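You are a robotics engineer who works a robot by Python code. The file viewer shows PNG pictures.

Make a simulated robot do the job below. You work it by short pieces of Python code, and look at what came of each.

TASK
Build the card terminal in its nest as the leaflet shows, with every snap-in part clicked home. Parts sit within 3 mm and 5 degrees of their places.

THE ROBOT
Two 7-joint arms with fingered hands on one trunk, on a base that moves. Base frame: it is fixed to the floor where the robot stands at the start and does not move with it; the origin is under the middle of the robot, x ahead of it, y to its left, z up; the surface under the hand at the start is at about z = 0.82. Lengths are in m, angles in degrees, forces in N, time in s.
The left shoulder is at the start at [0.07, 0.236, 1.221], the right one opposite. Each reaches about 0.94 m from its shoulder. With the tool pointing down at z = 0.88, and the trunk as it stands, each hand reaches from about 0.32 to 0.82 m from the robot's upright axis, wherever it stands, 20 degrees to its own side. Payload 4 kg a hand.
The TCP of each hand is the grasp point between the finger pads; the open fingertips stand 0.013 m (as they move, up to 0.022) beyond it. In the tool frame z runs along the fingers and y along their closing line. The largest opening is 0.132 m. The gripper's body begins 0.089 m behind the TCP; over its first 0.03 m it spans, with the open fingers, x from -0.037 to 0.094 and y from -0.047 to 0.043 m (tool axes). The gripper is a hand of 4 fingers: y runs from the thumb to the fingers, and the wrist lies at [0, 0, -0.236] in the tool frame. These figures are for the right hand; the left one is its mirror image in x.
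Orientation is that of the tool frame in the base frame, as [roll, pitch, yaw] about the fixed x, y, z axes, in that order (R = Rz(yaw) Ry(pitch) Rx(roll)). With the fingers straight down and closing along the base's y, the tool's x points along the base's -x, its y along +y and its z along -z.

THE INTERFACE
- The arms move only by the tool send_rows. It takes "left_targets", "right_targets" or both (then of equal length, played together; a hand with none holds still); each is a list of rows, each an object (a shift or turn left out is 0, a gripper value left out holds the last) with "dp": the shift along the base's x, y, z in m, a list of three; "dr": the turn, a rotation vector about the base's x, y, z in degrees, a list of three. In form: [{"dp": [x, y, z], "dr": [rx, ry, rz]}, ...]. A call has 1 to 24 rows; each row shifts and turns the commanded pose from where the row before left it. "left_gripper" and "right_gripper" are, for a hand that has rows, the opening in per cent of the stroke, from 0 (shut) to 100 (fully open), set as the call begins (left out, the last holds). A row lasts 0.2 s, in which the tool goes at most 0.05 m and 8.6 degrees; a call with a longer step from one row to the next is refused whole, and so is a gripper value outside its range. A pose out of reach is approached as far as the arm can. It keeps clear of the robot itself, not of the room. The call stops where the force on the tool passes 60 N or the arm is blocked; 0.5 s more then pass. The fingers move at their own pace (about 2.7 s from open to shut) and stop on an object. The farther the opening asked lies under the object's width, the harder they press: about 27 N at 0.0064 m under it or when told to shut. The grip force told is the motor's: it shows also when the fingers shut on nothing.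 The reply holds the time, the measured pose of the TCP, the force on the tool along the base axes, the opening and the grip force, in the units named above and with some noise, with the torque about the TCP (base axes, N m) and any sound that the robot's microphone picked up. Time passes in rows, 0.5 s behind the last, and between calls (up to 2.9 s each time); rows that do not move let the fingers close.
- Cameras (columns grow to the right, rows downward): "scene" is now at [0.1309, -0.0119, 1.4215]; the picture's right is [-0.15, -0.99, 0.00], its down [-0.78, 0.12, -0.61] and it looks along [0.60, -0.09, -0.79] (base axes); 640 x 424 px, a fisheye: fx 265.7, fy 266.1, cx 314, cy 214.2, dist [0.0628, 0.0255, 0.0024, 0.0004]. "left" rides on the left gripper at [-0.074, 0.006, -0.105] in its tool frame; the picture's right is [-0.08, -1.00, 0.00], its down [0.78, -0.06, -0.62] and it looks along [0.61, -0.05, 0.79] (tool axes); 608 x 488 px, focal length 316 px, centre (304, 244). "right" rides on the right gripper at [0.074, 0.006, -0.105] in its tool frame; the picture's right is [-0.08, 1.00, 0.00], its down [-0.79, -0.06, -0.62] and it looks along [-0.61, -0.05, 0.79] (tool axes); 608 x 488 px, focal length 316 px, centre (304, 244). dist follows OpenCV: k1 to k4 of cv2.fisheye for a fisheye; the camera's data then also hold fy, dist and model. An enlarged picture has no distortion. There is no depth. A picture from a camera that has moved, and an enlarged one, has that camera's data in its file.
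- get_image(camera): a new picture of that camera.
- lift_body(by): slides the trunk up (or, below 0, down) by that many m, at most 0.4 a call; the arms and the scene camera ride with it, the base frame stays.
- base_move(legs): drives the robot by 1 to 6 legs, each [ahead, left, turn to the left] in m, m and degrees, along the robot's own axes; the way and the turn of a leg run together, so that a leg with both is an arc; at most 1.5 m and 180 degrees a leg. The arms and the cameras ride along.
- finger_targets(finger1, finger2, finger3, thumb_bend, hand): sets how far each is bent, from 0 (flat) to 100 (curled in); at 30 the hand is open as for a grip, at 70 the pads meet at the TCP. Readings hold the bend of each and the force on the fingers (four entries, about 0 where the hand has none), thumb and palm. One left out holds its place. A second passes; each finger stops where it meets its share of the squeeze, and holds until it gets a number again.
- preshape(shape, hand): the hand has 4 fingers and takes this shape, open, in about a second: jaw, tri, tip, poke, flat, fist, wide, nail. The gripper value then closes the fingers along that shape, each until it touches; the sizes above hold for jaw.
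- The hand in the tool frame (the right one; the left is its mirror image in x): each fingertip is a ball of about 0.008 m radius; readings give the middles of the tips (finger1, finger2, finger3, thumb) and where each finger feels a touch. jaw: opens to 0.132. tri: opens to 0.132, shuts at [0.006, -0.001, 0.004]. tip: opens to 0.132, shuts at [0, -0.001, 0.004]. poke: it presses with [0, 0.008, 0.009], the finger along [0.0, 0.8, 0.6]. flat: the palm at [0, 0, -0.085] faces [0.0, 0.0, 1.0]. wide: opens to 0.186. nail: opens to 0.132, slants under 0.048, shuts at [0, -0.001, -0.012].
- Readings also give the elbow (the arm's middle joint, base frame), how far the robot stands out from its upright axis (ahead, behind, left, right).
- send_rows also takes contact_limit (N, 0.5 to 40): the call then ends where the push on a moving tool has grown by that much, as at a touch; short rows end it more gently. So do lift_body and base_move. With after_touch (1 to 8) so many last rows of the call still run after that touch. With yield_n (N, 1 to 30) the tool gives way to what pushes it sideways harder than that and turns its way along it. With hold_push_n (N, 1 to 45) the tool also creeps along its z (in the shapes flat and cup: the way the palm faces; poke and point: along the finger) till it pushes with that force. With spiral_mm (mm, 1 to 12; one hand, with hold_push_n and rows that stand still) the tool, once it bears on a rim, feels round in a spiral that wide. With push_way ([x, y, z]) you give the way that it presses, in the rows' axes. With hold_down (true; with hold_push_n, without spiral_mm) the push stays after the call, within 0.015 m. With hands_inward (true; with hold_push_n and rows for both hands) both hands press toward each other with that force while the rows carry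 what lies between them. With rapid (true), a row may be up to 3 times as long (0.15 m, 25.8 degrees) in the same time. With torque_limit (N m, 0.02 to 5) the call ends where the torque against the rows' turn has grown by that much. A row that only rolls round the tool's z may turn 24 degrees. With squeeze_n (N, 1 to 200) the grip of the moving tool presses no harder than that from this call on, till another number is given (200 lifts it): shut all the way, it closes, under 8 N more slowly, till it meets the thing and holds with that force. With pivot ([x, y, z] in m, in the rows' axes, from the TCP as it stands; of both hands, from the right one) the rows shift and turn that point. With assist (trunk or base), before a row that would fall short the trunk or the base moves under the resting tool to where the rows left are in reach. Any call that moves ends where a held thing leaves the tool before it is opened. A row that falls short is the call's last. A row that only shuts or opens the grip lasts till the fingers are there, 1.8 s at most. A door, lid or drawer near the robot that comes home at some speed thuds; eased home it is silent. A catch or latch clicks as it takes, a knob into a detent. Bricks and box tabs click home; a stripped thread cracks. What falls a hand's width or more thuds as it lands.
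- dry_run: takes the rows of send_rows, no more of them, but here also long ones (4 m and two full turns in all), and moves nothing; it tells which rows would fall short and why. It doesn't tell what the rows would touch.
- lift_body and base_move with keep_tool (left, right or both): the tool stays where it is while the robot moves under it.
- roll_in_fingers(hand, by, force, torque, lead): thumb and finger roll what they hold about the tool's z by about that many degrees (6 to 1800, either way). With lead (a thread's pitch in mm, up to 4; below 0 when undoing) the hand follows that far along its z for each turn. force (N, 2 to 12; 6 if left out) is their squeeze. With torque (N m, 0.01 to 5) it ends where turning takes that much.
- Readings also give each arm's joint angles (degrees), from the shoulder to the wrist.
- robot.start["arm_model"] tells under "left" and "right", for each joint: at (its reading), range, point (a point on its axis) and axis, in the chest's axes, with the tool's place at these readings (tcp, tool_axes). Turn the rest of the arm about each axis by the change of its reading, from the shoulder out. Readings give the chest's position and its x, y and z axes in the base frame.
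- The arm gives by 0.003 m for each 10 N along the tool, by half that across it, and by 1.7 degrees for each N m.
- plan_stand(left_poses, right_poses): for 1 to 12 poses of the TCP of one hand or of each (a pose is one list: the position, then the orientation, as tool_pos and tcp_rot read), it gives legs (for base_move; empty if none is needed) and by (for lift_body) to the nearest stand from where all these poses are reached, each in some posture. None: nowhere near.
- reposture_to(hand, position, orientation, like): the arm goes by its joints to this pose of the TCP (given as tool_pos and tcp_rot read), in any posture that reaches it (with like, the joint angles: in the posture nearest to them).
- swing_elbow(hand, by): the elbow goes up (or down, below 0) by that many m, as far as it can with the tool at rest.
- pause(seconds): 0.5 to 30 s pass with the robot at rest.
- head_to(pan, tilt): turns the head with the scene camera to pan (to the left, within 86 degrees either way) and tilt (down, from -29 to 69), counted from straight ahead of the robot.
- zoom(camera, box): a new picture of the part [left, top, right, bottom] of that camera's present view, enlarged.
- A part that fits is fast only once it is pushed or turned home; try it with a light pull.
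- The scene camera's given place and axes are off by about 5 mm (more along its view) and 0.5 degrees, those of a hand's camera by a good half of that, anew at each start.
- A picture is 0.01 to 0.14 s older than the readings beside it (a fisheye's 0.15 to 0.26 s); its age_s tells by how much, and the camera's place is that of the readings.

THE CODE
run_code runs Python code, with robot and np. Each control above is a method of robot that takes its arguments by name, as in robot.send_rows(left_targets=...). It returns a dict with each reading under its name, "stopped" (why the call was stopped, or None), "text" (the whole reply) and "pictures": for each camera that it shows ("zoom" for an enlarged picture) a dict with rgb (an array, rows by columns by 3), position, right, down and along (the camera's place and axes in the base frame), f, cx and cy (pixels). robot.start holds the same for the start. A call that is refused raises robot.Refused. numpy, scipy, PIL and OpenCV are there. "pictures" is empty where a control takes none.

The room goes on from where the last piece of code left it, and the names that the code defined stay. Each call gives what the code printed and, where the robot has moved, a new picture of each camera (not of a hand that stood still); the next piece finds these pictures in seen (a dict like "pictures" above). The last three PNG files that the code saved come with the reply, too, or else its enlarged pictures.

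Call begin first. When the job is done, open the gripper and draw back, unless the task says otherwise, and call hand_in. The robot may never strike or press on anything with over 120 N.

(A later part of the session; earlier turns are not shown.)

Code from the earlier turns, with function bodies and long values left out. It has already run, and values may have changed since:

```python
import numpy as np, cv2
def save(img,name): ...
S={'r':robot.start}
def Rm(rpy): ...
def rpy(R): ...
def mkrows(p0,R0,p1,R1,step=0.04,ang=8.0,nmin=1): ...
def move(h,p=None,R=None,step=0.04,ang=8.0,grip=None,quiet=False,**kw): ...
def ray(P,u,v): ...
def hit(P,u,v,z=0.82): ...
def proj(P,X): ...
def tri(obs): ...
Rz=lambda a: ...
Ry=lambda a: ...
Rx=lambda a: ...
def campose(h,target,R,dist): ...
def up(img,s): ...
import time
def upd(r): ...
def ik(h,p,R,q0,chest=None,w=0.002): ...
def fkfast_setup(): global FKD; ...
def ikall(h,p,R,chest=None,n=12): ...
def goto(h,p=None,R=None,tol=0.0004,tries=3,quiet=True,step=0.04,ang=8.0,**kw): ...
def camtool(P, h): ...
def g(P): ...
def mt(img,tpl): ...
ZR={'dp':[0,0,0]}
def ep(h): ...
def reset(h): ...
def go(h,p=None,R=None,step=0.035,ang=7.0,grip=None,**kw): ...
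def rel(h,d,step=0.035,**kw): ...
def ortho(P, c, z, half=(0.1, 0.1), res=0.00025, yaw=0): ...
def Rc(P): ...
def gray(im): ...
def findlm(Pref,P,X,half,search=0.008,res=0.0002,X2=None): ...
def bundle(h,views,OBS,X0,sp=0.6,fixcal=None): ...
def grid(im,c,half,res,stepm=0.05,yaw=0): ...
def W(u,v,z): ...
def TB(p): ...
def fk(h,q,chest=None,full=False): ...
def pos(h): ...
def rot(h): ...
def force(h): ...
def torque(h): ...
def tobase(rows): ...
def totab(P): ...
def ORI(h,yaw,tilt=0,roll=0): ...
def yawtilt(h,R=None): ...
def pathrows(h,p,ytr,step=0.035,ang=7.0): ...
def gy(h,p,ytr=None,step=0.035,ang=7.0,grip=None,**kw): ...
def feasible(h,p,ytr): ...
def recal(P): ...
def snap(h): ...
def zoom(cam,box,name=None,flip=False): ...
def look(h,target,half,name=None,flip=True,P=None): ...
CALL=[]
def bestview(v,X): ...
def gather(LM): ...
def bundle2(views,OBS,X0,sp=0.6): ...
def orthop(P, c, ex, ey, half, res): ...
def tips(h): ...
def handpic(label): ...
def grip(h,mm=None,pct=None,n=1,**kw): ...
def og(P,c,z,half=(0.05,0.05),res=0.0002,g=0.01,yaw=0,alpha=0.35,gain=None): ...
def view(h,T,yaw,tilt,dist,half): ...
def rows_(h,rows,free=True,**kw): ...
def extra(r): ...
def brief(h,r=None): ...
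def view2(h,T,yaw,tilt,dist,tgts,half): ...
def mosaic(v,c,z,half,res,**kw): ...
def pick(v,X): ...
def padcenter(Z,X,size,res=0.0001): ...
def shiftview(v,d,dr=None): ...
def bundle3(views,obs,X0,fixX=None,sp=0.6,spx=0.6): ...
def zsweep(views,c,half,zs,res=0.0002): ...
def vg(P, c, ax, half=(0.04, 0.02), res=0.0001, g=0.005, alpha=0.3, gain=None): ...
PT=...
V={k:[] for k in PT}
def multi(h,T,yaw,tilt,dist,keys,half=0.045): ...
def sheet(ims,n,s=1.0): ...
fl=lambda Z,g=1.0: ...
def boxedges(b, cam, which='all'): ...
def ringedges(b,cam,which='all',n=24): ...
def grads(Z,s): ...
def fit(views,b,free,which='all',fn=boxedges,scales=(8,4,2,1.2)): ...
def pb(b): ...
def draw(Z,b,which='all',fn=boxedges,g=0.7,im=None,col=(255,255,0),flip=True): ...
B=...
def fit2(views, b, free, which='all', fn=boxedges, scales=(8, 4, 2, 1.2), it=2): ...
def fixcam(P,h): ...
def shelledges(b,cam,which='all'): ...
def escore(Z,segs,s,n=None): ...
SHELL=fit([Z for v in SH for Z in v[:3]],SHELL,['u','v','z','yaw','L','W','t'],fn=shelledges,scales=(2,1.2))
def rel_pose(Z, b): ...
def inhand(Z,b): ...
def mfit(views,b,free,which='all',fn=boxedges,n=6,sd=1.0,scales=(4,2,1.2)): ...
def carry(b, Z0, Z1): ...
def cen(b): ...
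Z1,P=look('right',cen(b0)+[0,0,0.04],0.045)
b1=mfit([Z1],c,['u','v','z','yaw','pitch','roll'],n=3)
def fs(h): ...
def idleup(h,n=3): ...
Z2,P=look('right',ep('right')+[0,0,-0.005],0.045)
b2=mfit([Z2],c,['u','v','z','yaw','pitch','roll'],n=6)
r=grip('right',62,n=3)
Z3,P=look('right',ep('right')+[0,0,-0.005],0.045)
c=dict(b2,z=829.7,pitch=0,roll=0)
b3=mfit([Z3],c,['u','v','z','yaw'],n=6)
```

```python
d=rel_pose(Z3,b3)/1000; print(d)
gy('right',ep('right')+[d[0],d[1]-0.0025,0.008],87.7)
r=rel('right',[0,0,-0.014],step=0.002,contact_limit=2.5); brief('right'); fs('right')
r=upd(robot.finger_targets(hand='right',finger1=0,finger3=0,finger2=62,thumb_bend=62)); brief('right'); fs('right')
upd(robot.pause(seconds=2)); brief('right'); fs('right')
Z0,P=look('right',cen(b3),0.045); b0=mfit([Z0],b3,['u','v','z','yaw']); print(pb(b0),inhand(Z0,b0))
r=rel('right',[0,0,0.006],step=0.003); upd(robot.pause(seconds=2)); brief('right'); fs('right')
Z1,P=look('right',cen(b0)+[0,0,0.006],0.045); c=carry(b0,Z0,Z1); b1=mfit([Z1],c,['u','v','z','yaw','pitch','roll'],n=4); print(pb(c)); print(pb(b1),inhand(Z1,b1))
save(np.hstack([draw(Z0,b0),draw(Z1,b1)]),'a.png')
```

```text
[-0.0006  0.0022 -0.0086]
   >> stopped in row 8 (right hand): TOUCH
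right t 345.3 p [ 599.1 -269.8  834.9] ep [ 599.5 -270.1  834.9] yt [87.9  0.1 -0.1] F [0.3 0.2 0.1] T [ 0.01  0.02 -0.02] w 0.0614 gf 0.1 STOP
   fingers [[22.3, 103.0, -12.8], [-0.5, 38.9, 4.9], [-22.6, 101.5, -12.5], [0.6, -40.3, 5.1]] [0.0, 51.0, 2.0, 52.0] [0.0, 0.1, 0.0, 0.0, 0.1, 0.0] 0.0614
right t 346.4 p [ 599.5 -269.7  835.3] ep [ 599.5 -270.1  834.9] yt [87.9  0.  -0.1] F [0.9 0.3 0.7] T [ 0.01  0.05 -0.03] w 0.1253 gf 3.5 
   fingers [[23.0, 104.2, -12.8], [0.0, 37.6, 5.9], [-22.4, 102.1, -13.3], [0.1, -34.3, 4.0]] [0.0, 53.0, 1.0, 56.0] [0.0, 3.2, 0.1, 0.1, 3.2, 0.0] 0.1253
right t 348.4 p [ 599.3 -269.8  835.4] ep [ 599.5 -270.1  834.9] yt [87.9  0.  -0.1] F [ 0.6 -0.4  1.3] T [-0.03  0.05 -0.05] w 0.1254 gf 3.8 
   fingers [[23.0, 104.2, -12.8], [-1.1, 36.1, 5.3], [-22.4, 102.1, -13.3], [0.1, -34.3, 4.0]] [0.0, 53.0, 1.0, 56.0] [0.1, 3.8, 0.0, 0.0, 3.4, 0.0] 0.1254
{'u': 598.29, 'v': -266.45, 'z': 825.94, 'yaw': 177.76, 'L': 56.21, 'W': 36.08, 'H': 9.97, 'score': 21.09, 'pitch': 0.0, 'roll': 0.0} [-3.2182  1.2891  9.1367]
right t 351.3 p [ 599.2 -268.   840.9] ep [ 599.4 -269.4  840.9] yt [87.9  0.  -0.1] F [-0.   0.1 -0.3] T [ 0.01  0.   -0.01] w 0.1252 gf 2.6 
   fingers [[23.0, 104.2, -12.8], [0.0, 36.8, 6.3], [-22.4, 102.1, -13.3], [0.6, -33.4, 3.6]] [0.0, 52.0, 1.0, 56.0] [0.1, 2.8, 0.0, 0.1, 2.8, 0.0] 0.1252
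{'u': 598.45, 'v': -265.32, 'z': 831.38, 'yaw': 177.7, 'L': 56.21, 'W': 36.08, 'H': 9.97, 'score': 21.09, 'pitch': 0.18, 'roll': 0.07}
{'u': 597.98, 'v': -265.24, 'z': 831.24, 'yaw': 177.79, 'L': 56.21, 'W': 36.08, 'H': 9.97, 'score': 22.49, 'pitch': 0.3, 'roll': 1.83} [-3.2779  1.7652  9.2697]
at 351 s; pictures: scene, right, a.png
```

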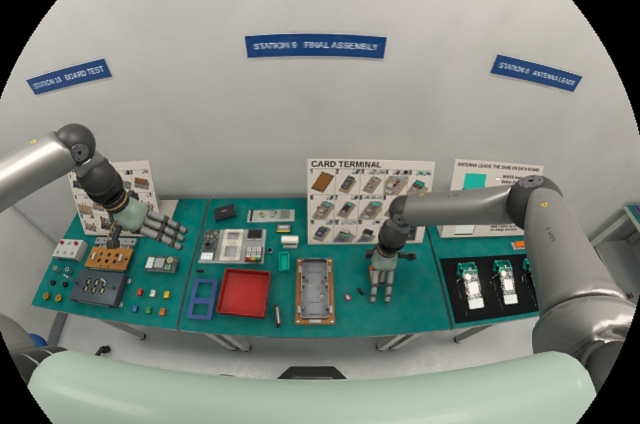

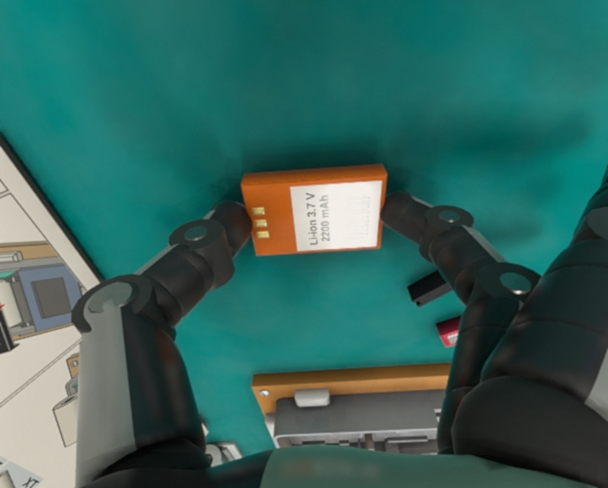

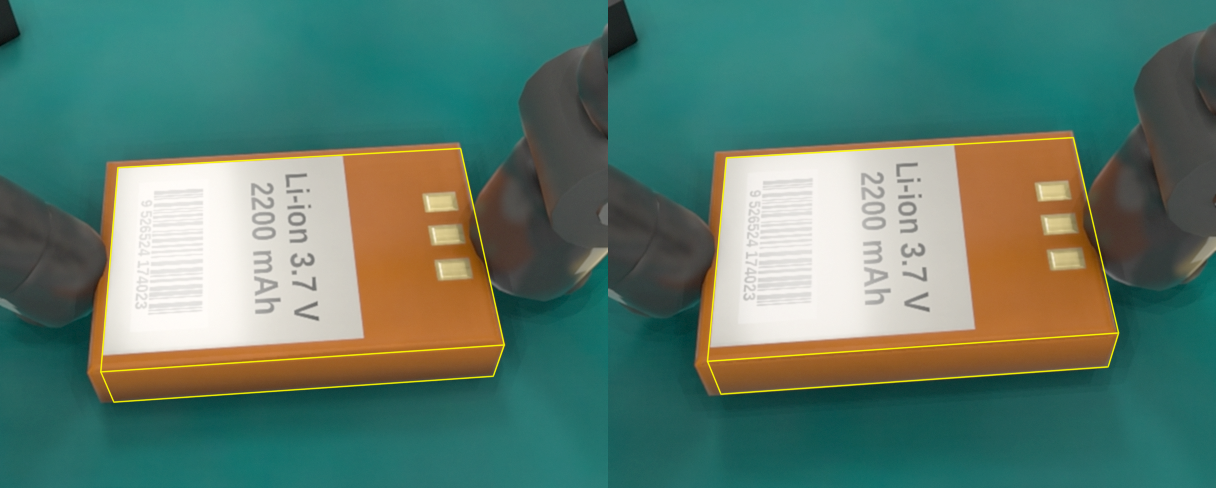

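```python
def pinch(h,N,f2,tb):
    rows_(h,[ZR],squeeze_n=N*3); return upd(robot.finger_targets(hand=h,finger1=0,finger3=0,finger2=f2,thumb_bend=tb))
pinch('right',7,62,62); upd(robot.pause(seconds=1)); fs('right')
def pfit(Z,b,tilt=True,which='all',fn=boxedges,n=4,zfree=True):
    fr=['u','v']+(['yaw'] if fn is not ringedges else [])
    c=mfit([Z],b,fr,which,fn,n=n)
    return fit([Z],c,fr+(['z'] if zfree else [])+(['pitch','roll'] if tilt else []),which,fn,scales=(2,1.2))
b0=pfit(Z0,dict(b3,z=829.8),tilt=False); print(pb(b0),inhand(Z0,b0))
rel('right',[0,0,0.05],step=0.012)
SEAT={'bat':(540.3,-53.6),'rdr':(482.2,-66.95),'sw':(551.5,-89.7),'spk':(518.4,-88.8),'tray':(621.3,-66.4),'prn':(594.6,-66.4)}
gy('right',[0.5403+0.001,-0.0536-0.003,0.89],90.2,step=0.025); gy('right',[0.5403+0.001,-0.0536-0.003,0.866],90.2,step=0.012); brief('right')
def localize(P,verbose=True):
    s=mfit([P],SHELL,['u','v','z'],fn=shelledges,n=3,sd=0.7,scales=(2,1.2,0.8)); d=cen(SHELL)-cen(s)
    if verbose: print('  loc',(d*1000).round(2),round(s['score'],1))
    return d,s
def measure(h,bprev,Zprev,half=0.045,**kw):
    P=snap(h); c=carry(bprev,Zprev,P); Z,_=look(h,cen(c),half,P=P); d,s=localize(P)
    shiftview([Z,P],d); c=carry(bprev,Zprev,Z); b=pfit(Z,c,**kw); print('  pred',pb(c)); print('  fit ',pb(b),inhand(Z,b).round(1)); return Z,P,b
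Z1,P,b1=measure('right',b0,Z0)
save(np.hstack([draw(Z1,b1),draw(P,SHELL,fn=shelledges)]),'a.png')
```

```text
fingers [[23.0, 104.2, -12.8], [-0.1, 39.4, 6.4], [-22.4, 102.1, -13.3], [0.2, -29.2, 5.0]] [0.0, 50.0, 1.0, 61.0] [0.0, 7.8, 0.0, 0.1, 7.6, 0.1] 0.1212
{'u': 597.25, 'v': -268.0, 'z': 829.56, 'yaw': 177.73, 'L': 56.21, 'W': 36.08, 'H': 9.97, 'score': 21.15, 'pitch': 0.0, 'roll': 0.0} [-1.6328  2.2681  5.513 ]
right t 358.6 p [540.7 -55.4 865.6] ep [541.1 -56.2 865.9] yt [90.4  0.3  0.2] F [-0.4 -1.1 -1.3] T [ 0.01  0.01 -0.01] w 0.1212 gf 7.6 
  loc [ 0.05 -1.18  0.08] 20.2
  pred {'u': 538.44, 'v': -55.63, 'z': 860.54, 'yaw': -179.78, 'L': 56.21, 'W': 36.08, 'H': 9.97, 'score': 21.15, 'pitch': -0.15, 'roll': 0.29}
  fit  {'u': 536.43, 'v': -54.74, 'z': 859.37, 'yaw': -178.55, 'L': 56.21, 'W': 36.08, 'H': 9.97, 'score': 18.27, 'pitch': -1.71, 'roll': 6.21} [-2.6  4.3  6.7]
at 359 s; pictures: scene, right, a.png
```

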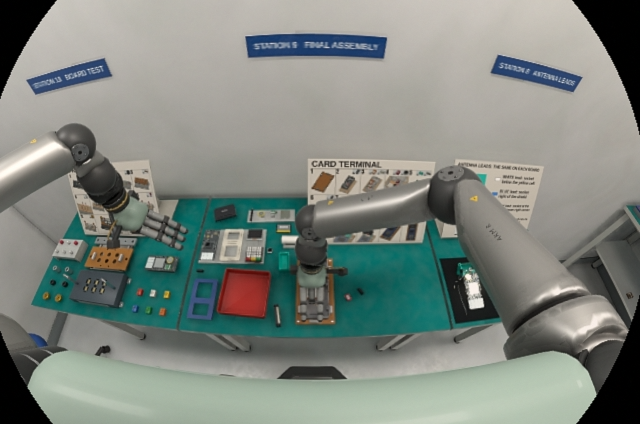

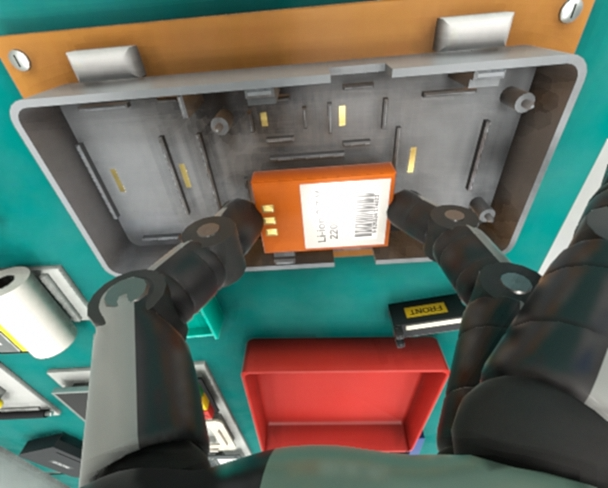

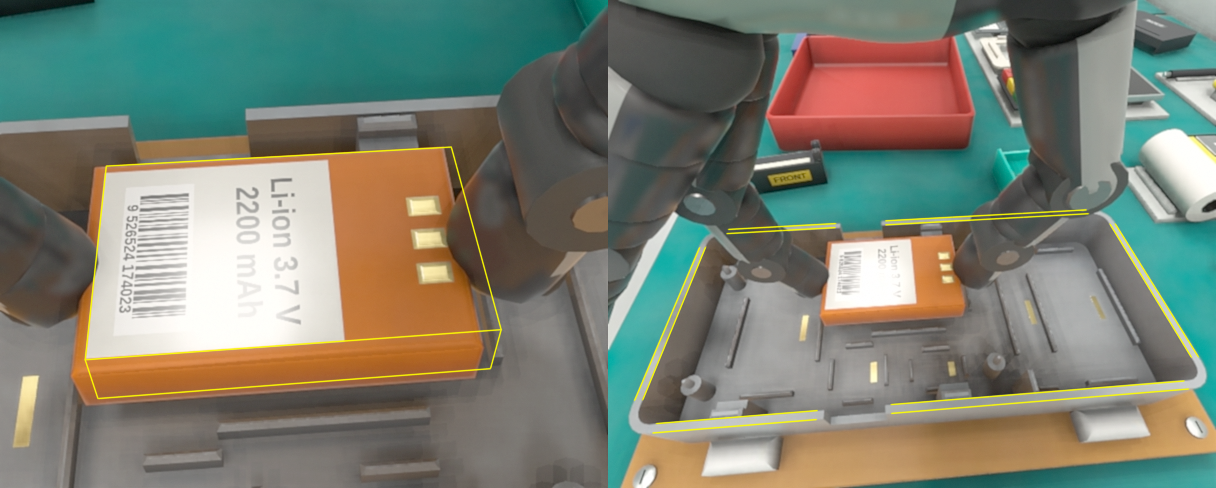

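```python
def gfit(Z,b,which='all',fn=boxedges,rad=5,st=0.5,yaws=(0,),s=2,tilt=False,zfree=True,top=4):
    segs0=None; C=[]
    for dy in yaws:
        bb=dict(b,yaw=b.get('yaw',0)+dy); sg=fn(bb,Z['position'],which); A=np.array(sg)
        for du in np.arange(-rad,rad+.01,st):
            for dv in np.arange(-rad,rad+.01,st):
                C.append((escore(Z,A+np.array([du,dv,0])/1000,s,n=16 if len(A)<16 else 6),du,dv,dy))
    C.sort(reverse=True); picks=[]
    for c in C:
        if all(np.hypot(c[1]-p[1],c[2]-p[2])>0.9 for p in picks): picks.append(c)
        if len(picks)==top: break
    fr=['u','v']+(['yaw'] if fn is not ringedges else [])+(['z'] if zfree else [])+(['pitch','roll'] if tilt else [])
    R=[fit([Z],dict(b,u=b['u']+du,v=b['v']+dv,yaw=b.get('yaw',0)+dy),fr,which,fn,scales=(s,s*0.6)) for _,du,dv,dy in picks]
    return max(R,key=lambda c:c['score'])
t0=time.time(); b1=gfit(Z1,carry(b0,Z0,Z1),tilt=True); print(pb(b1),inhand(Z1,b1),time.time()-t0)
s=gfit(P,SHELL,fn=shelledges,rad=3,s=1.2); print(pb(s))
save(np.hstack([draw(Z1,b1),og(P,[0.545,-0.0668],0.856,(0.061,0.055),0.00025)]),'a.png')
save(np.hstack([og(P,[0.545,-0.0668],z,(0.11,0.055),0.00025) for z in (0.856,0.833)]),'b.png')
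```

```text
{'u': 534.28, 'v': -55.75, 'z': 859.05, 'yaw': -179.79, 'L': 56.21, 'W': 36.08, 'H': 9.97, 'score': 20.45, 'pitch': 0.21, 'roll': 1.77} [-1.5593  6.4326  7.0065] 1.4364104270935059
{'u': 545.4, 'v': -66.8, 'z': 856.06, 'yaw': 0.26, 'L': 195.98, 'W': 84.07, 't': 2.59, 'score': 19.44}
at 359 s; pictures: a.png, b.png
```

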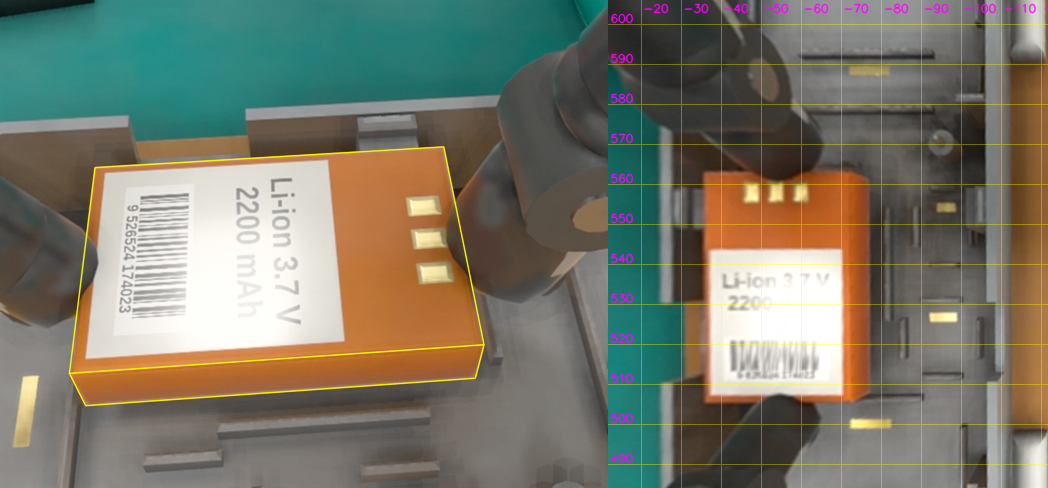

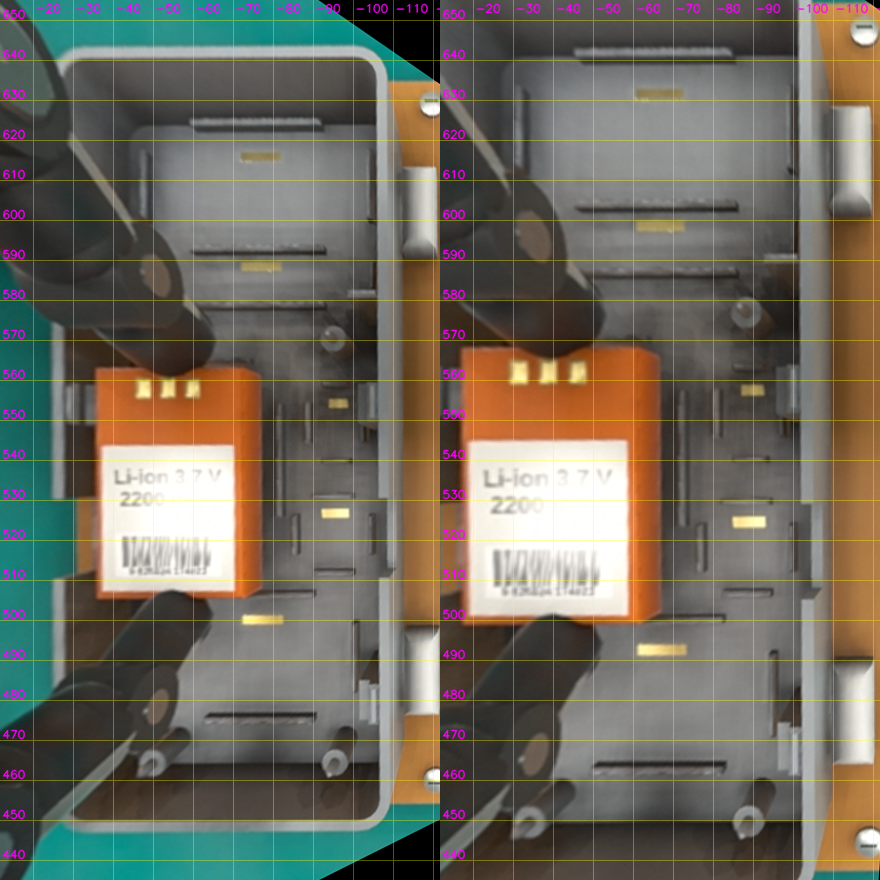

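```python
def localize(P,verbose=True):
    s=gfit(P,SHELL,fn=shelledges,rad=2,s=1.2,top=3); s=fit([P],dict(s,yaw=SHELL['yaw']),['u','v','z'],fn=shelledges,scales=(0.8,)); d=cen(SHELL)-cen(s)
    if verbose: print('  loc',(d*1000).round(2),round(s['score'],1))
    return d,s
def measure(h,bprev,Zprev,half=0.045,loc=None,**kw):
    P=snap(h); c=carry(bprev,Zprev,P); Z,_=look(h,cen(c),half,P=P); d,s=(loc or localize)(P)
    shiftview([Z,P],d); c=carry(bprev,Zprev,Z); kw.setdefault('tilt',True); kw.setdefault('rad',2); b=gfit(Z,c,**kw); print('  pred',{k:round(float(c[k]),2) for k in ('u','v','z','yaw')}); print('  fit ',pb(b),inhand(Z,b).round(1)); return Z,P,b
def wrap(a,m=360): return (a+m/2)%m-m/2
def correct(h,b,tgt,dz=0,yaw=0.2,sym=180,**kw):
    dy=wrap(yaw-b['yaw'],sym) if yaw is not None else 0; d=np.array([tgt[0]-b['u'],tgt[1]-b['v'],dz])/1000
    print('  correct',(d*1000).round(2),round(dy,2))
    n=max(1,int(np.ceil(abs(dz)/6)))
    if abs(dy)<0.5: dy=0
    return rows_(h,[{'dp':(d/n).tolist(),'dr':[0,0,dy/n]}]*n+[ZR]*2,**kw)
correct('right',b1,SEAT['bat'],-4)
Z1,P,b1=measure('right',b1,Z1)
correct('right',b1,SEAT['bat'],-6); brief('right'); fs('right')
Z1,P,b1=measure('right',b1,Z1)
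save(draw(Z1,b1),'a.png')
```

```text
correct [ 6.02  2.15 -4.  ] -0.01
  loc [ 0.24 -0.92 -0.17] 19.9
  pred {'u': 540.36, 'v': -52.99, 'z': 854.82, 'yaw': -179.82}
  fit  {'u': 540.39, 'v': -52.99, 'z': 854.75, 'yaw': -179.76, 'L': 56.21, 'W': 36.08, 'H': 9.97, 'score': 20.21, 'pitch': 0.11, 'roll': 1.59} [-1.6  6.4  7.1]
  correct [-0.09 -0.61 -6.  ] -0.04
right t 360.0 p [546.4 -55.6 855.6] ep [546.9 -54.6 855.8] yt [90.4  0.3  0.2] F [-0.3 -0.7  0.1] T [0.03 0.   0.  ] w 0.1212 gf 7.7 
   fingers [[23.0, 104.2, -12.8], [-0.1, 39.4, 6.4], [-22.4, 102.1, -13.3], [0.2, -29.2, 5.0]] [0.0, 50.0, 1.0, 61.0] [0.0, 7.8, 0.1, 0.0, 7.6, 0.0] 0.1212
  loc [ 0.13 -0.8   0.47] 19.9
  pred {'u': 540.15, 'v': -54.31, 'z': 848.78, 'yaw': -179.73}
  fit  {'u': 540.17, 'v': -54.32, 'z': 848.77, 'yaw': -179.65, 'L': 56.21, 'W': 36.08, 'H': 9.97, 'score': 21.93, 'pitch': -0.15, 'roll': 1.53} [-1.6  6.4  7.1]
at 360 s; pictures: scene, right, a.png
```

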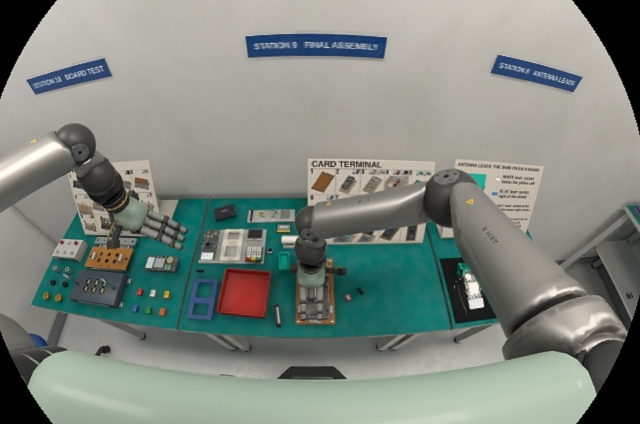

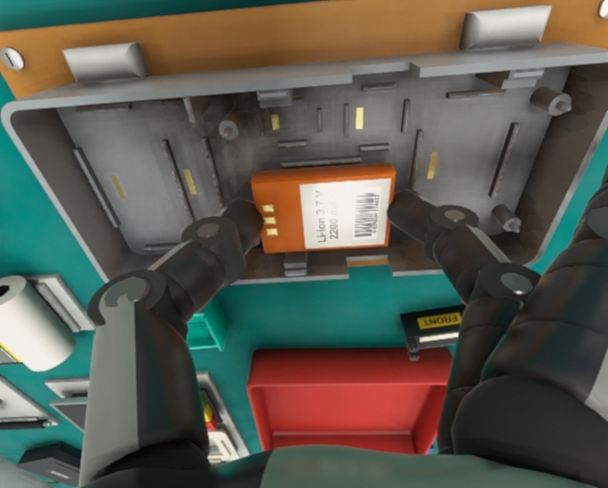

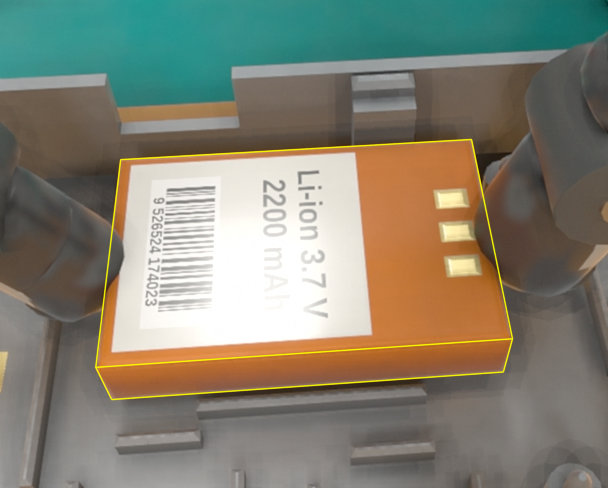

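```python
correct('right',b1,SEAT['bat'],-2)
r=rel('right',[0,0,-0.008],step=0.001,contact_limit=3); brief('right'); fs('right')
Z1,P,b1=measure('right',b1,Z1)
save(draw(Z1,b1),'a.png')
```

```text
correct [ 0.13  0.72 -2.  ] -0.15
   >> heard: snap | stopped in row 6 (right hand): TOUCH
right t 362.5 p [547.5 -54.6 849.3] ep [547.  -53.8 849.3] yt [90.4  0.4  0.2] F [-1.1 -1.   1.2] T [-0.09  0.03  0.01] w 0.1212 gf 8.3 STOP
   fingers [[23.0, 104.2, -12.8], [-0.1, 39.4, 6.4], [-22.4, 102.1, -13.3], [0.2, -29.2, 5.0]] [0.0, 50.0, 0.0, 61.0] [0.0, 8.4, 0.0, 0.0, 8.2, 0.0] 0.1212
  loc [-0.77 -0.47  0.98] 18.4
  pred {'u': 540.23, 'v': -53.46, 'z': 843.14, 'yaw': -179.69}
  fit  {'u': 540.18, 'v': -53.24, 'z': 842.99, 'yaw': -179.76, 'L': 56.21, 'W': 36.08, 'H': 9.97, 'score': 19.42, 'pitch': -0.02, 'roll': 0.98} [-1.8  6.4  7.2]
at 362 s; pictures: scene, right, a.png
```

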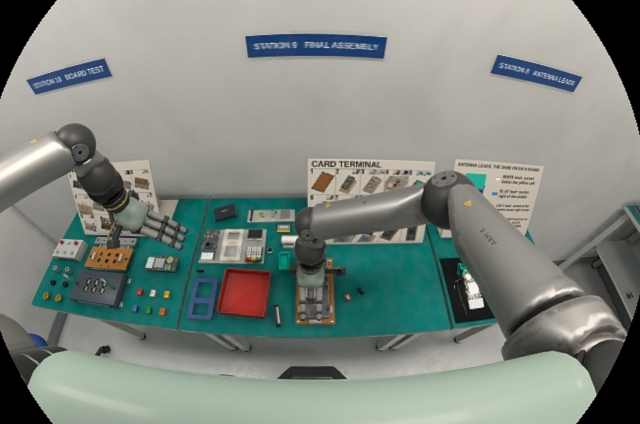

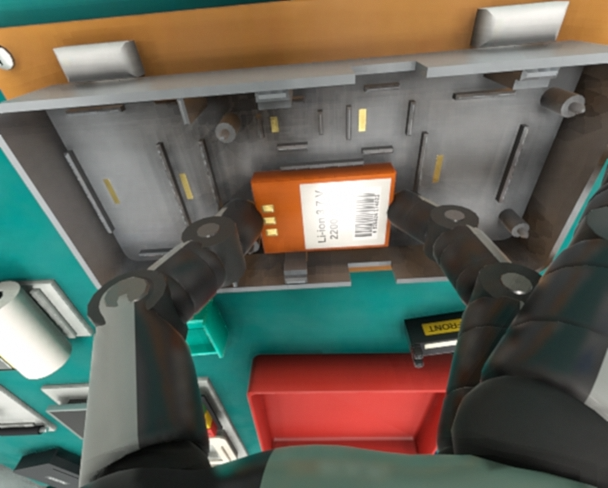

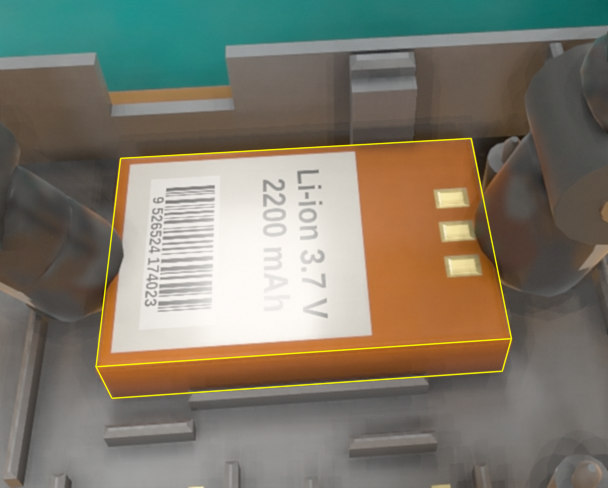

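```python
Pa=snap('right'); Za,_=look('right',cen(b1),0.06,P=Pa)
r=rel('right',[0,0,0.003],step=0.001,contact_limit=3); brief('right'); upd(robot.pause(seconds=1)); brief('right')
Pb=snap('right')
r=rel('right',[0,0,-0.004],step=0.001,contact_limit=2); brief('right')
def release(h,mm,n=3):
    r=grip(h,mm,n=n); fs(h); return r
r=upd(robot.finger_targets(hand='right',finger2=47,thumb_bend=57)); fs('right')
r=rel('right',[0,0,0.03],step=0.008); brief('right')
P=snap('right'); d,s=localize(P); shiftview([P],d); Z,_=look('right',cen(b1),0.045,P=P); shiftview([Z],d); bb=gfit(Z,b1,rad=1.5,tilt=True); print(pb(bb))
save(np.hstack([fl(Pa),fl(Pb)]),'a.png'); save(draw(Z,bb),'b.png')
```

```text
right t 363.6 p [546.2 -54.  852.8] ep [546.8 -53.9 852.5] yt [90.4  0.3  0.2] F [-0.1 -1.6 -1.3] T [0.03 0.01 0.  ] w 0.1211 gf 7.8 
right t 364.6 p [546.3 -54.1 852.7] ep [546.8 -53.9 852.5] yt [90.4  0.3  0.2] F [ 0.1 -1.3 -1.5] T [-0.03  0.    0.  ] w 0.1211 gf 7.9 
   >> stopped in row 5 (right hand): TOUCH
right t 366.2 p [546.3 -53.5 850.5] ep [546.8 -53.9 850.5] yt [90.4  0.3  0.2] F [ 0.3 -0.2 -0.9] T [ 0.03 -0.01  0.01] w 0.1211 gf 7.8 STOP
   fingers [[23.0, 104.2, -12.8], [0.3, 44.8, 7.7], [-22.4, 102.1, -13.3], [-0.5, -38.5, 4.9]] [0.0, 47.0, 0.0, 54.0] [0.0, 4.6, 0.0, 0.0, 0.0, 0.0] 0.1307
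right t 368.8 p [547.3 -53.7 881.5] ep [546.9 -53.8 880.8] yt [90.4  0.2  0.1] F [-0.1  0.1  0.4] T [0.02 0.01 0.01] w 0.1255 gf 0.1 
  loc [-0.02 -0.9  -0.14] 20.9
{'u': 540.37, 'v': -53.25, 'z': 842.89, 'yaw': -179.7, 'L': 56.21, 'W': 36.08, 'H': 9.97, 'score': 22.14, 'pitch': -0.41, 'roll': 1.03}
at 369 s; pictures: scene, right, a.png, b.png
```

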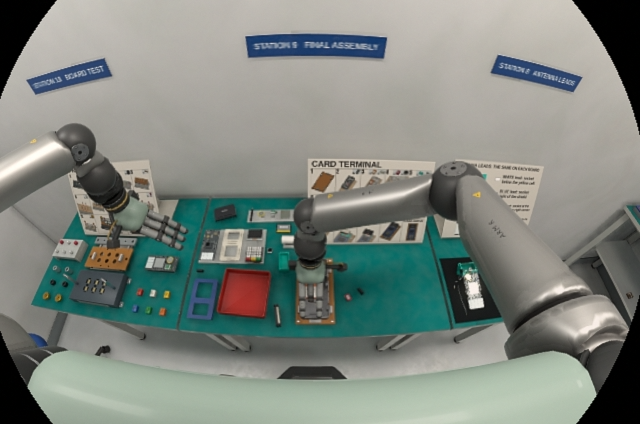

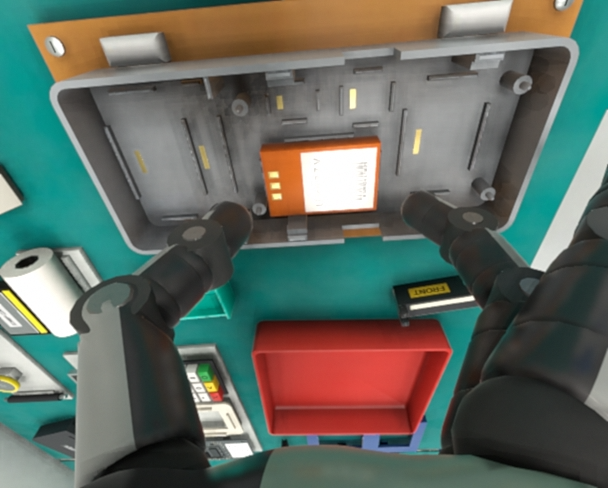

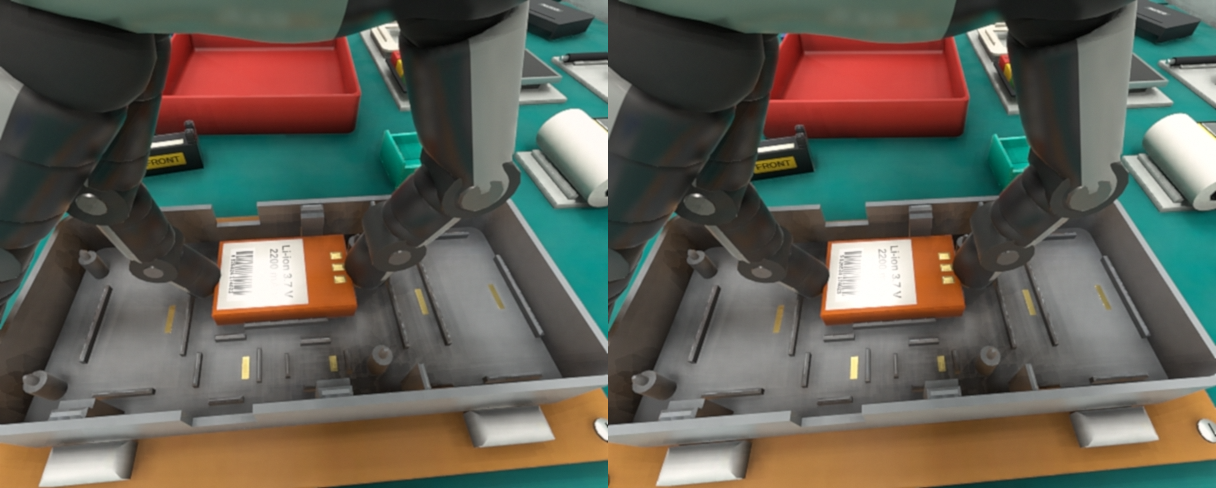

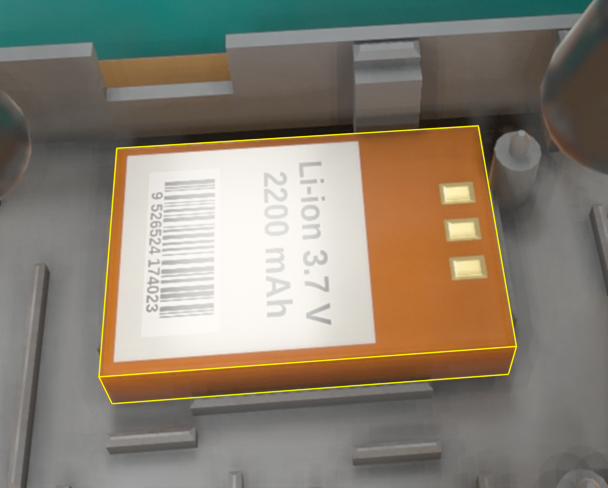

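```python
gy('right',[0.54,-0.10,0.95],90); gy('right',[0.50,-0.33,1.03],60)
PT.update({'rdr':[0.782,0.050,0.825],'spk':[0.684,0.090,0.825],'roll':[0.735,0.03,0.833],'mod':[0.842,0.088,0.832],'coin':[0.8405,0.137,0.833],'shd':[0.845,0.045,0.833],'plat':[0.84,0.18,0.83]})
for k in ('rdr','spk','roll','mod','coin','shd','plat'): V[k]=[]
ks=['rdr','spk','roll']
A=multi('left',[0.74,0.06,0.825],0,15,0.26,ks)
A=multi('left',[0.74,0.06,0.825],-90,0,0.26,ks)
A=multi('left',[0.73,0.06,0.825],-60,25,0.26,ks)
save(sheet([fl(Z,0.8) for k in ks for Z in V[k]],3,0.6),'a.png')
save(og(A[-1],[0.76,0.07],0.828,(0.12,0.12),0.0003),'b.png')
```

```text
-60 25 left hand would fall short: row 3 (row 3: joint 3 at its end (1 is at the shoulder); short by 0.008 m and 5.0 degrees; another posture of th
Traceback (most recent call last):
  File "code53", line 10, in <module>
    save(og(A[-1],[0.76,0.07],0.828,(0.12,0.12),0.0003),'b.png')
            ~^^^^
TypeError: 'NoneType' object is not subscriptable
at 380 s; pictures: scene, right, left, a.png
```

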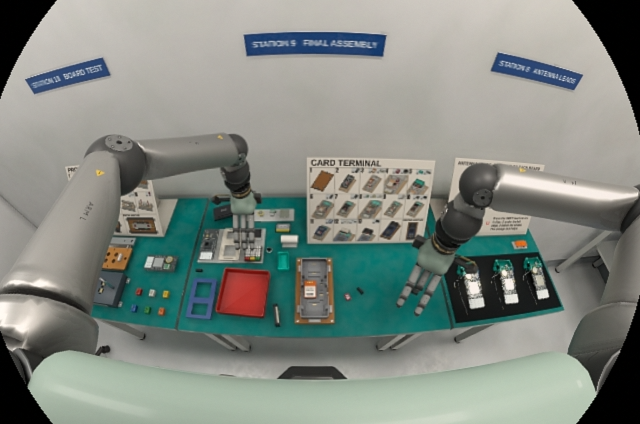

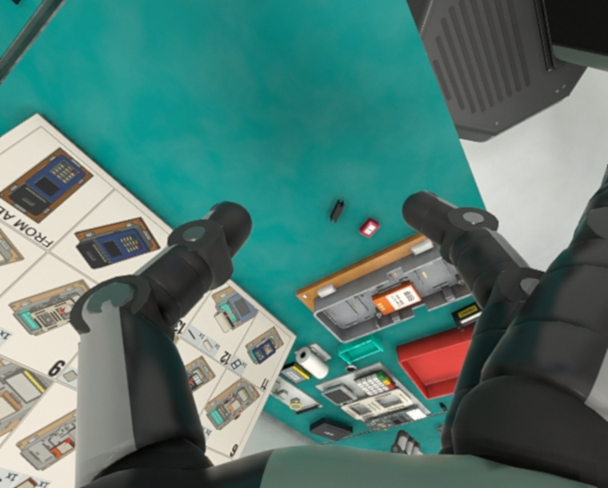

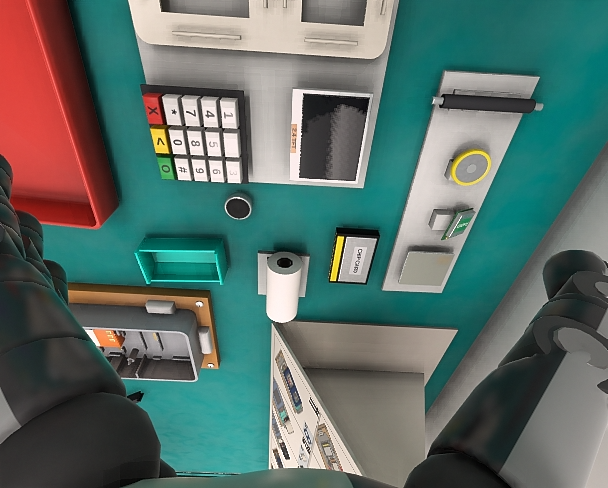

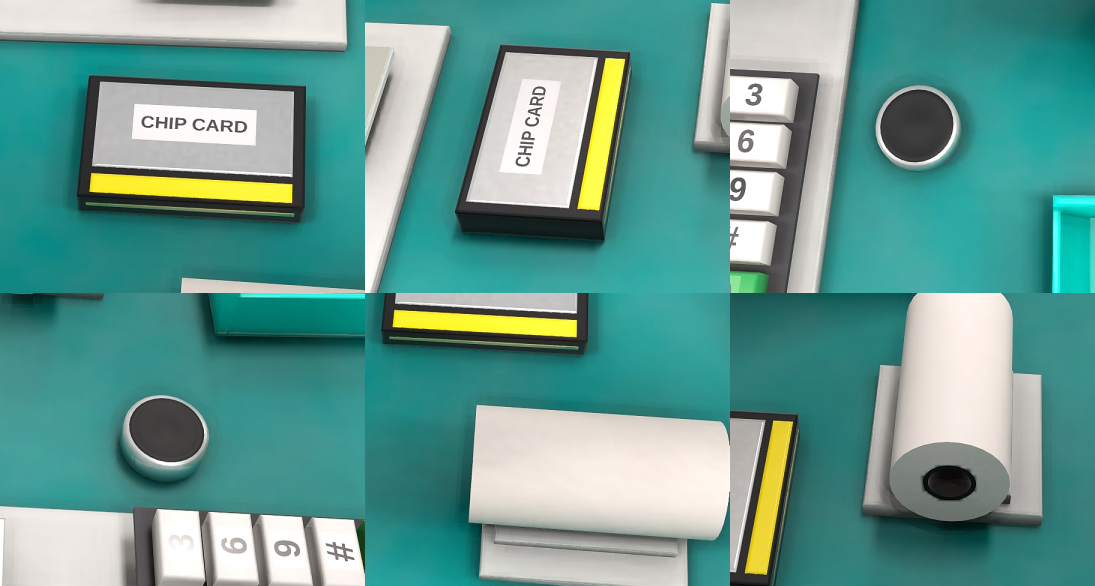

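```python
b=gfit(V['rdr'][0],dict(u=779,v=50,z=828,yaw=0,L=34,W=54,H=8),rad=4,zfree=False); print(pb(b))
B['rdr'],vs=fit2(V['rdr'],b,['u','v','z','yaw','L','W','H'],scales=(4,2,2,1.2)); print(pb(B['rdr'])); ims=[draw(Z,B['rdr']) for Z in vs]
b=gfit(V['spk'][0],dict(u=684.4,v=90,z=828,yaw=0,L=20,H=8),fn=ringedges,rad=2,zfree=False); print(pb(b))
B['spk'],vs=fit2(V['spk'],b,['u','v','z','L','H'],fn=ringedges,scales=(4,2,2,1.2)); print(pb(B['spk'])); ims+=[draw(Z,B['spk'],fn=ringedges) for Z in vs]
save(sheet(ims,2,0.7),'a.png')
P=snap('left')
save(np.hstack([og(P,[0.77,0.07],0.82,(0.11,0.11),0.0004),og(CALL[17][1],[0.77,0.07],0.82,(0.11,0.11),0.0004)]),'b.png')
print(tri([(V['roll'][1],607-(950-730)/0.6,487-(482-293)/0.6),(V['roll'][0],607-(472-365)/0.6,487-(465-293)/0.6)]))
```

```text
{'u': 779.91, 'v': 46.85, 'z': 828.0, 'yaw': 0.39, 'L': 34.0, 'W': 54.0, 'H': 8.0, 'score': 26.82}
{'u': 780.81, 'v': 47.14, 'z': 828.5, 'yaw': 0.35, 'L': 31.17, 'W': 53.98, 'H': 9.27, 'score': 29.95}
{'u': 687.99, 'v': 88.73, 'z': 828.0, 'yaw': 0.0, 'L': 20.0, 'H': 8.0, 'score': 25.95}
{'u': 688.44, 'v': 89.19, 'z': 826.58, 'yaw': 0.0, 'L': 19.44, 'H': -0.18, 'score': 28.49}
(array([0.7246, 0.0477, 0.8375]), [[0.4, 0.3], [0.2, -0.4]])
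at 380 s; pictures: a.png, b.png
```

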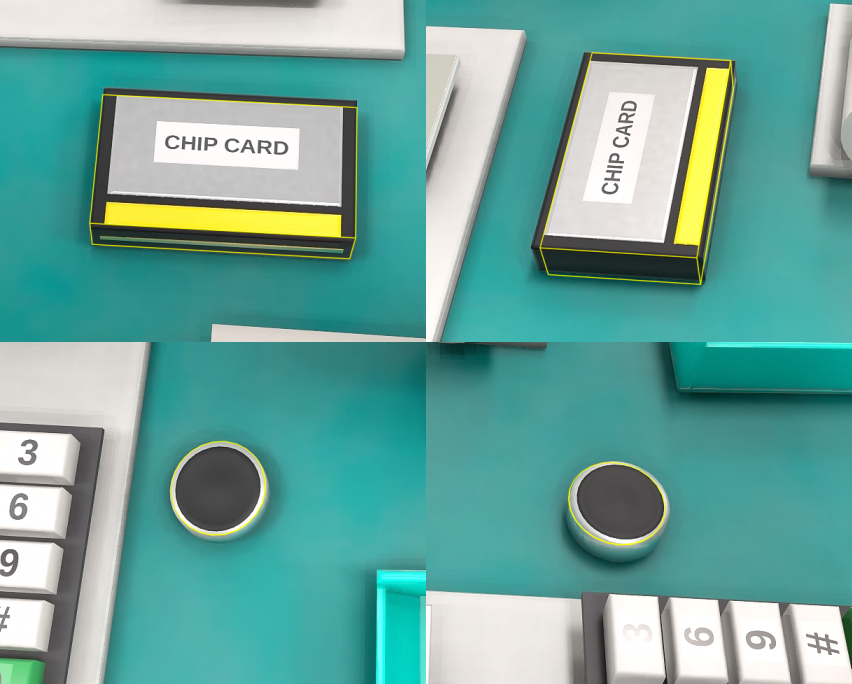

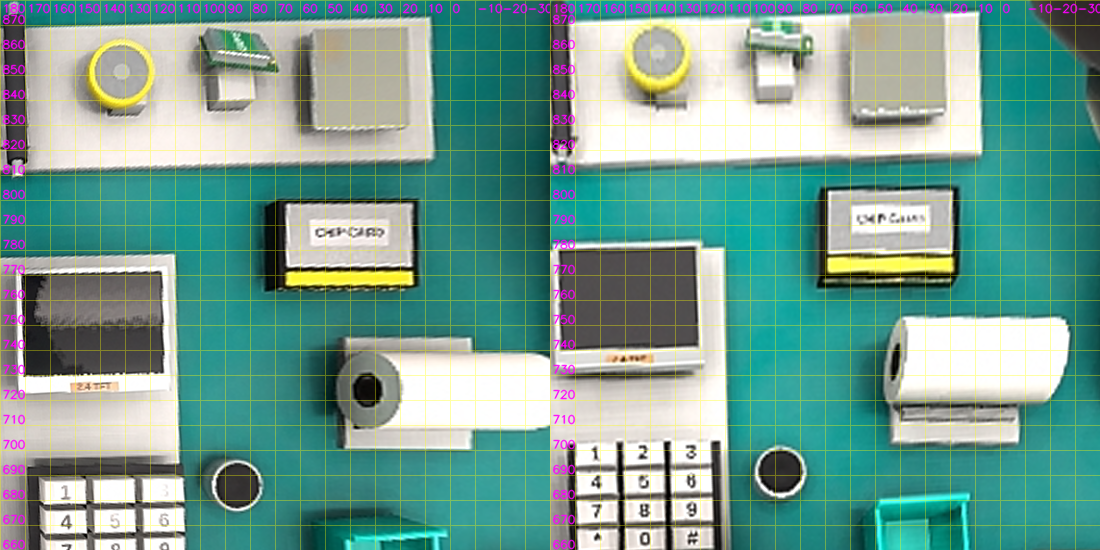

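```python
def bend(w): return 70.3-0.305*w
def pinch(h,w,N,tb=1.5,f2=8):
    rows_(h,[ZR],squeeze_n=N*3); r=upd(robot.finger_targets(hand=h,finger1=0,finger3=0,finger2=min(100,bend(w)+f2),thumb_bend=bend(w)+tb)); upd(robot.pause(seconds=0.6)); fs(h); return r
def ready(h,mm,shape='tip'):
    if S['r'][h+'_shape']!=shape: upd(robot.preshape(shape=shape,hand=h))
    grip(h,mm,n=3)
    for i in range(4):
        b=S['r'][h+'_bend']
        if shape!='tip' or max(b[0],b[2])<=3: break
        upd(robot.pause(seconds=0.8))
    fs(h)
def aim(h,b,yaw,z,off=(0,0),half=0.045,name=None,**kw):
    # look at the part, then put the TCP over it at height z (mm)
    Z,P=look(h,cen(b),half); kw.setdefault('zfree',False); kw.setdefault('rad',3); c=gfit(Z,b,**kw); d=rel_pose(Z,c); print('  seen',pb(c),d.round(1))
    y=yaw+(c['yaw']-b['yaw'] if kw.get('fn') is not ringedges else 0)
    gy(h,ep(h)+np.array([d[0]+off[0],d[1]+off[1],z-Z['ep'][2]*1000])/1000,y,step=0.008)
    if name: save(draw(Z,c,kw.get('which','all'),kw.get('fn',boxedges)),name)
    return c,y
B['rdr']=dict(u=782,v=47.1,z=828.3,yaw=0.35,L=34,W=54,H=8.3)
gy('left',[0.74,0.10,0.95],-130); upd(robot.preshape(shape='tip',hand='left')); ready('left',64)
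r=gy('left',[0.782,0.047,0.93],-179.65); r=gy('left',[0.782,0.047,0.875],-179.65,step=0.015); brief('left'); print(r['left_joint angles'])
b,y=aim('left',B['rdr'],-179.65,850,name='a.png')
```

```text
fingers [[-23.0, 103.4, -13.3], [-0.1, 39.9, 5.3], [22.8, 103.1, -12.9], [-0.1, -41.0, 4.1]] [1.0, 51.0, 1.0, 51.0] [0.0, 0.0, 0.0, 0.0, 0.0, 0.0] 0.0635
   >> left hand out of reach, approached as far as the arm can: row 3 (row 3: joint 3 at its end (1 is at the shoulder); short by 0.007 m and 0.0 degrees)
left t 389.4 p [782.3  48.  895.5] ep [782.3  48.  895.5] yt [-179.6    0.1    0.3] F [0.5 0.2 0. ] T [0.01 0.   0.03] w 0.0635 gf 0.0 
left t 389.4 p [782.3  48.  895.5] ep [782.3  48.  895.5] yt [-179.6    0.1    0.3] F [0.5 0.2 0. ] T [0.01 0.   0.03] w 0.0635 gf 0.0 
[75.5, -9.7, -145.6, 19.6, -49.1, 40.4, -127.3]
  seen {'u': 781.28, 'v': 47.73, 'z': 828.3, 'yaw': 0.28, 'L': 34.0, 'W': 54.0, 'H': 8.3, 'score': 20.72} [ -1.    0.1 -67.3]
   >> left hand out of reach, approached as far as the arm can: row 2 (row 2: joint 3 at its end (1 is at the shoulder); short by 0.008 m and 0.0 degrees)
left t 390.2 p [780.3  48.  888.8] ep [780.3  48.  888.8] yt [-179.6    0.1    0.3] F [-0.2  0.5  0.3] T [-0.02 -0.    0.05] w 0.0635 gf 0.1
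at 390 s; pictures: scene, left, a.png
```

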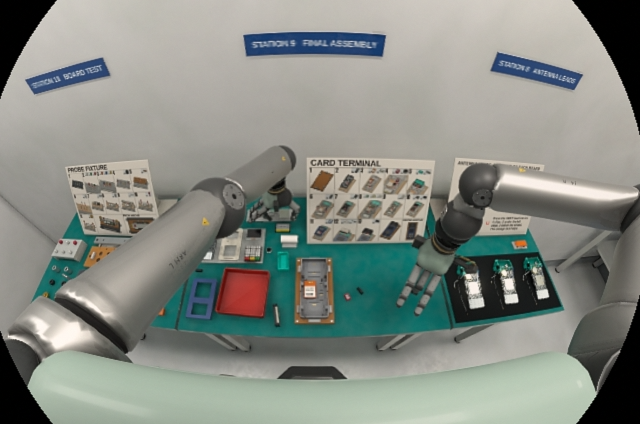

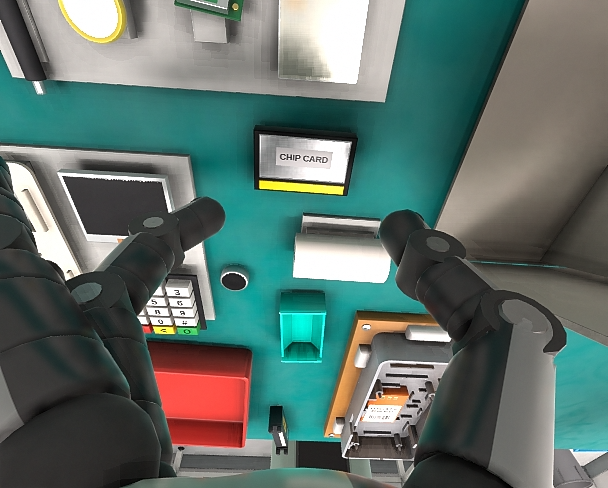

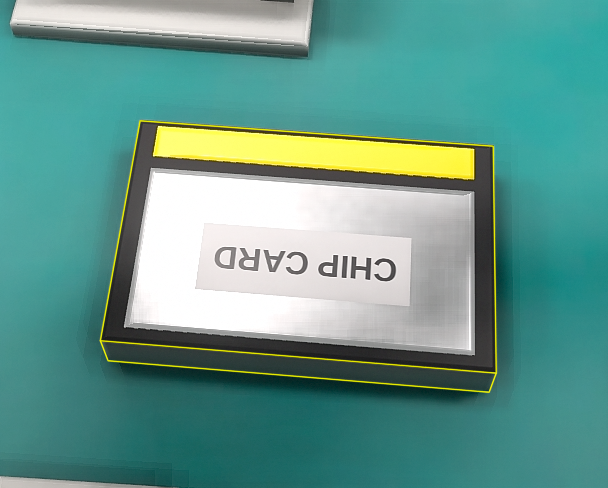

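```python
rel('left',[-0.01,0,0.03],step=0.01)
r=upd(robot.lift_body(by=-0.12,keep_tool='both')); reset('left');reset('right'); brief('left'); brief('right'); print(r['left_joint angles'],r['right_joint angles'],r['chest position'])
r=gy('left',[0.7815,0.0475,0.875],-179.65,step=0.015); brief('left'); print(r['left_joint angles'])
b,y=aim('left',B['rdr'],-179.65,848,name='a.png'); brief('left'); print(S['r']['left_joint angles'])
```

```text
left t 393.9 p [768.5  46.6 920.9] ep [768.5  46.6 920.9] yt [-179.6    0.2    0.3] F [0.1 0.  0.2] T [ 0.02 -0.01  0.02] w 0.0635 gf 0.0 
right t 393.9 p [ 499.5 -332.4 1029.3] ep [ 499.5 -332.4 1029.3] yt [60.2 -0.2 -0. ] F [-0.3  0.4  0.2] T [-0.01  0.03  0.  ] w 0.1255 gf 0.0 
[94.2, 6.1, -118.8, 51.9, -68.9, 20.4, -131.2] [112.1, 60.2, -107.7, 132.7, -83.6, 8.7, 11.2] [0.0949, -0.0769, 1.3034]
left t 395.2 p [782.4  49.  874.8] ep [782.   48.3 874.9] yt [-179.6    0.     0.2] F [-0.2 -0.5 -0.5] T [0.02 0.   0.01] w 0.0635 gf 0.1 
[88.4, 0.2, -124.0, 38.8, -65.4, 24.8, -135.2]
  seen {'u': 780.97, 'v': 47.28, 'z': 828.3, 'yaw': 0.21, 'L': 34.0, 'W': 54.0, 'H': 8.3, 'score': 20.52} [ -0.7  -1.4 -46.2]
left t 396.5 p [781.8  48.2 848. ] ep [781.4  47.3 848.2] yt [-179.6    0.     0.2] F [-0.7 -0.  -0.5] T [ 0.01 -0.01 -0.03] w 0.0635 gf 0.0 
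[85.3, -1.8, -126.2, 34.6, -63.1, 25.9, -135.5]
at 397 s; pictures: scene, left, a.png
```

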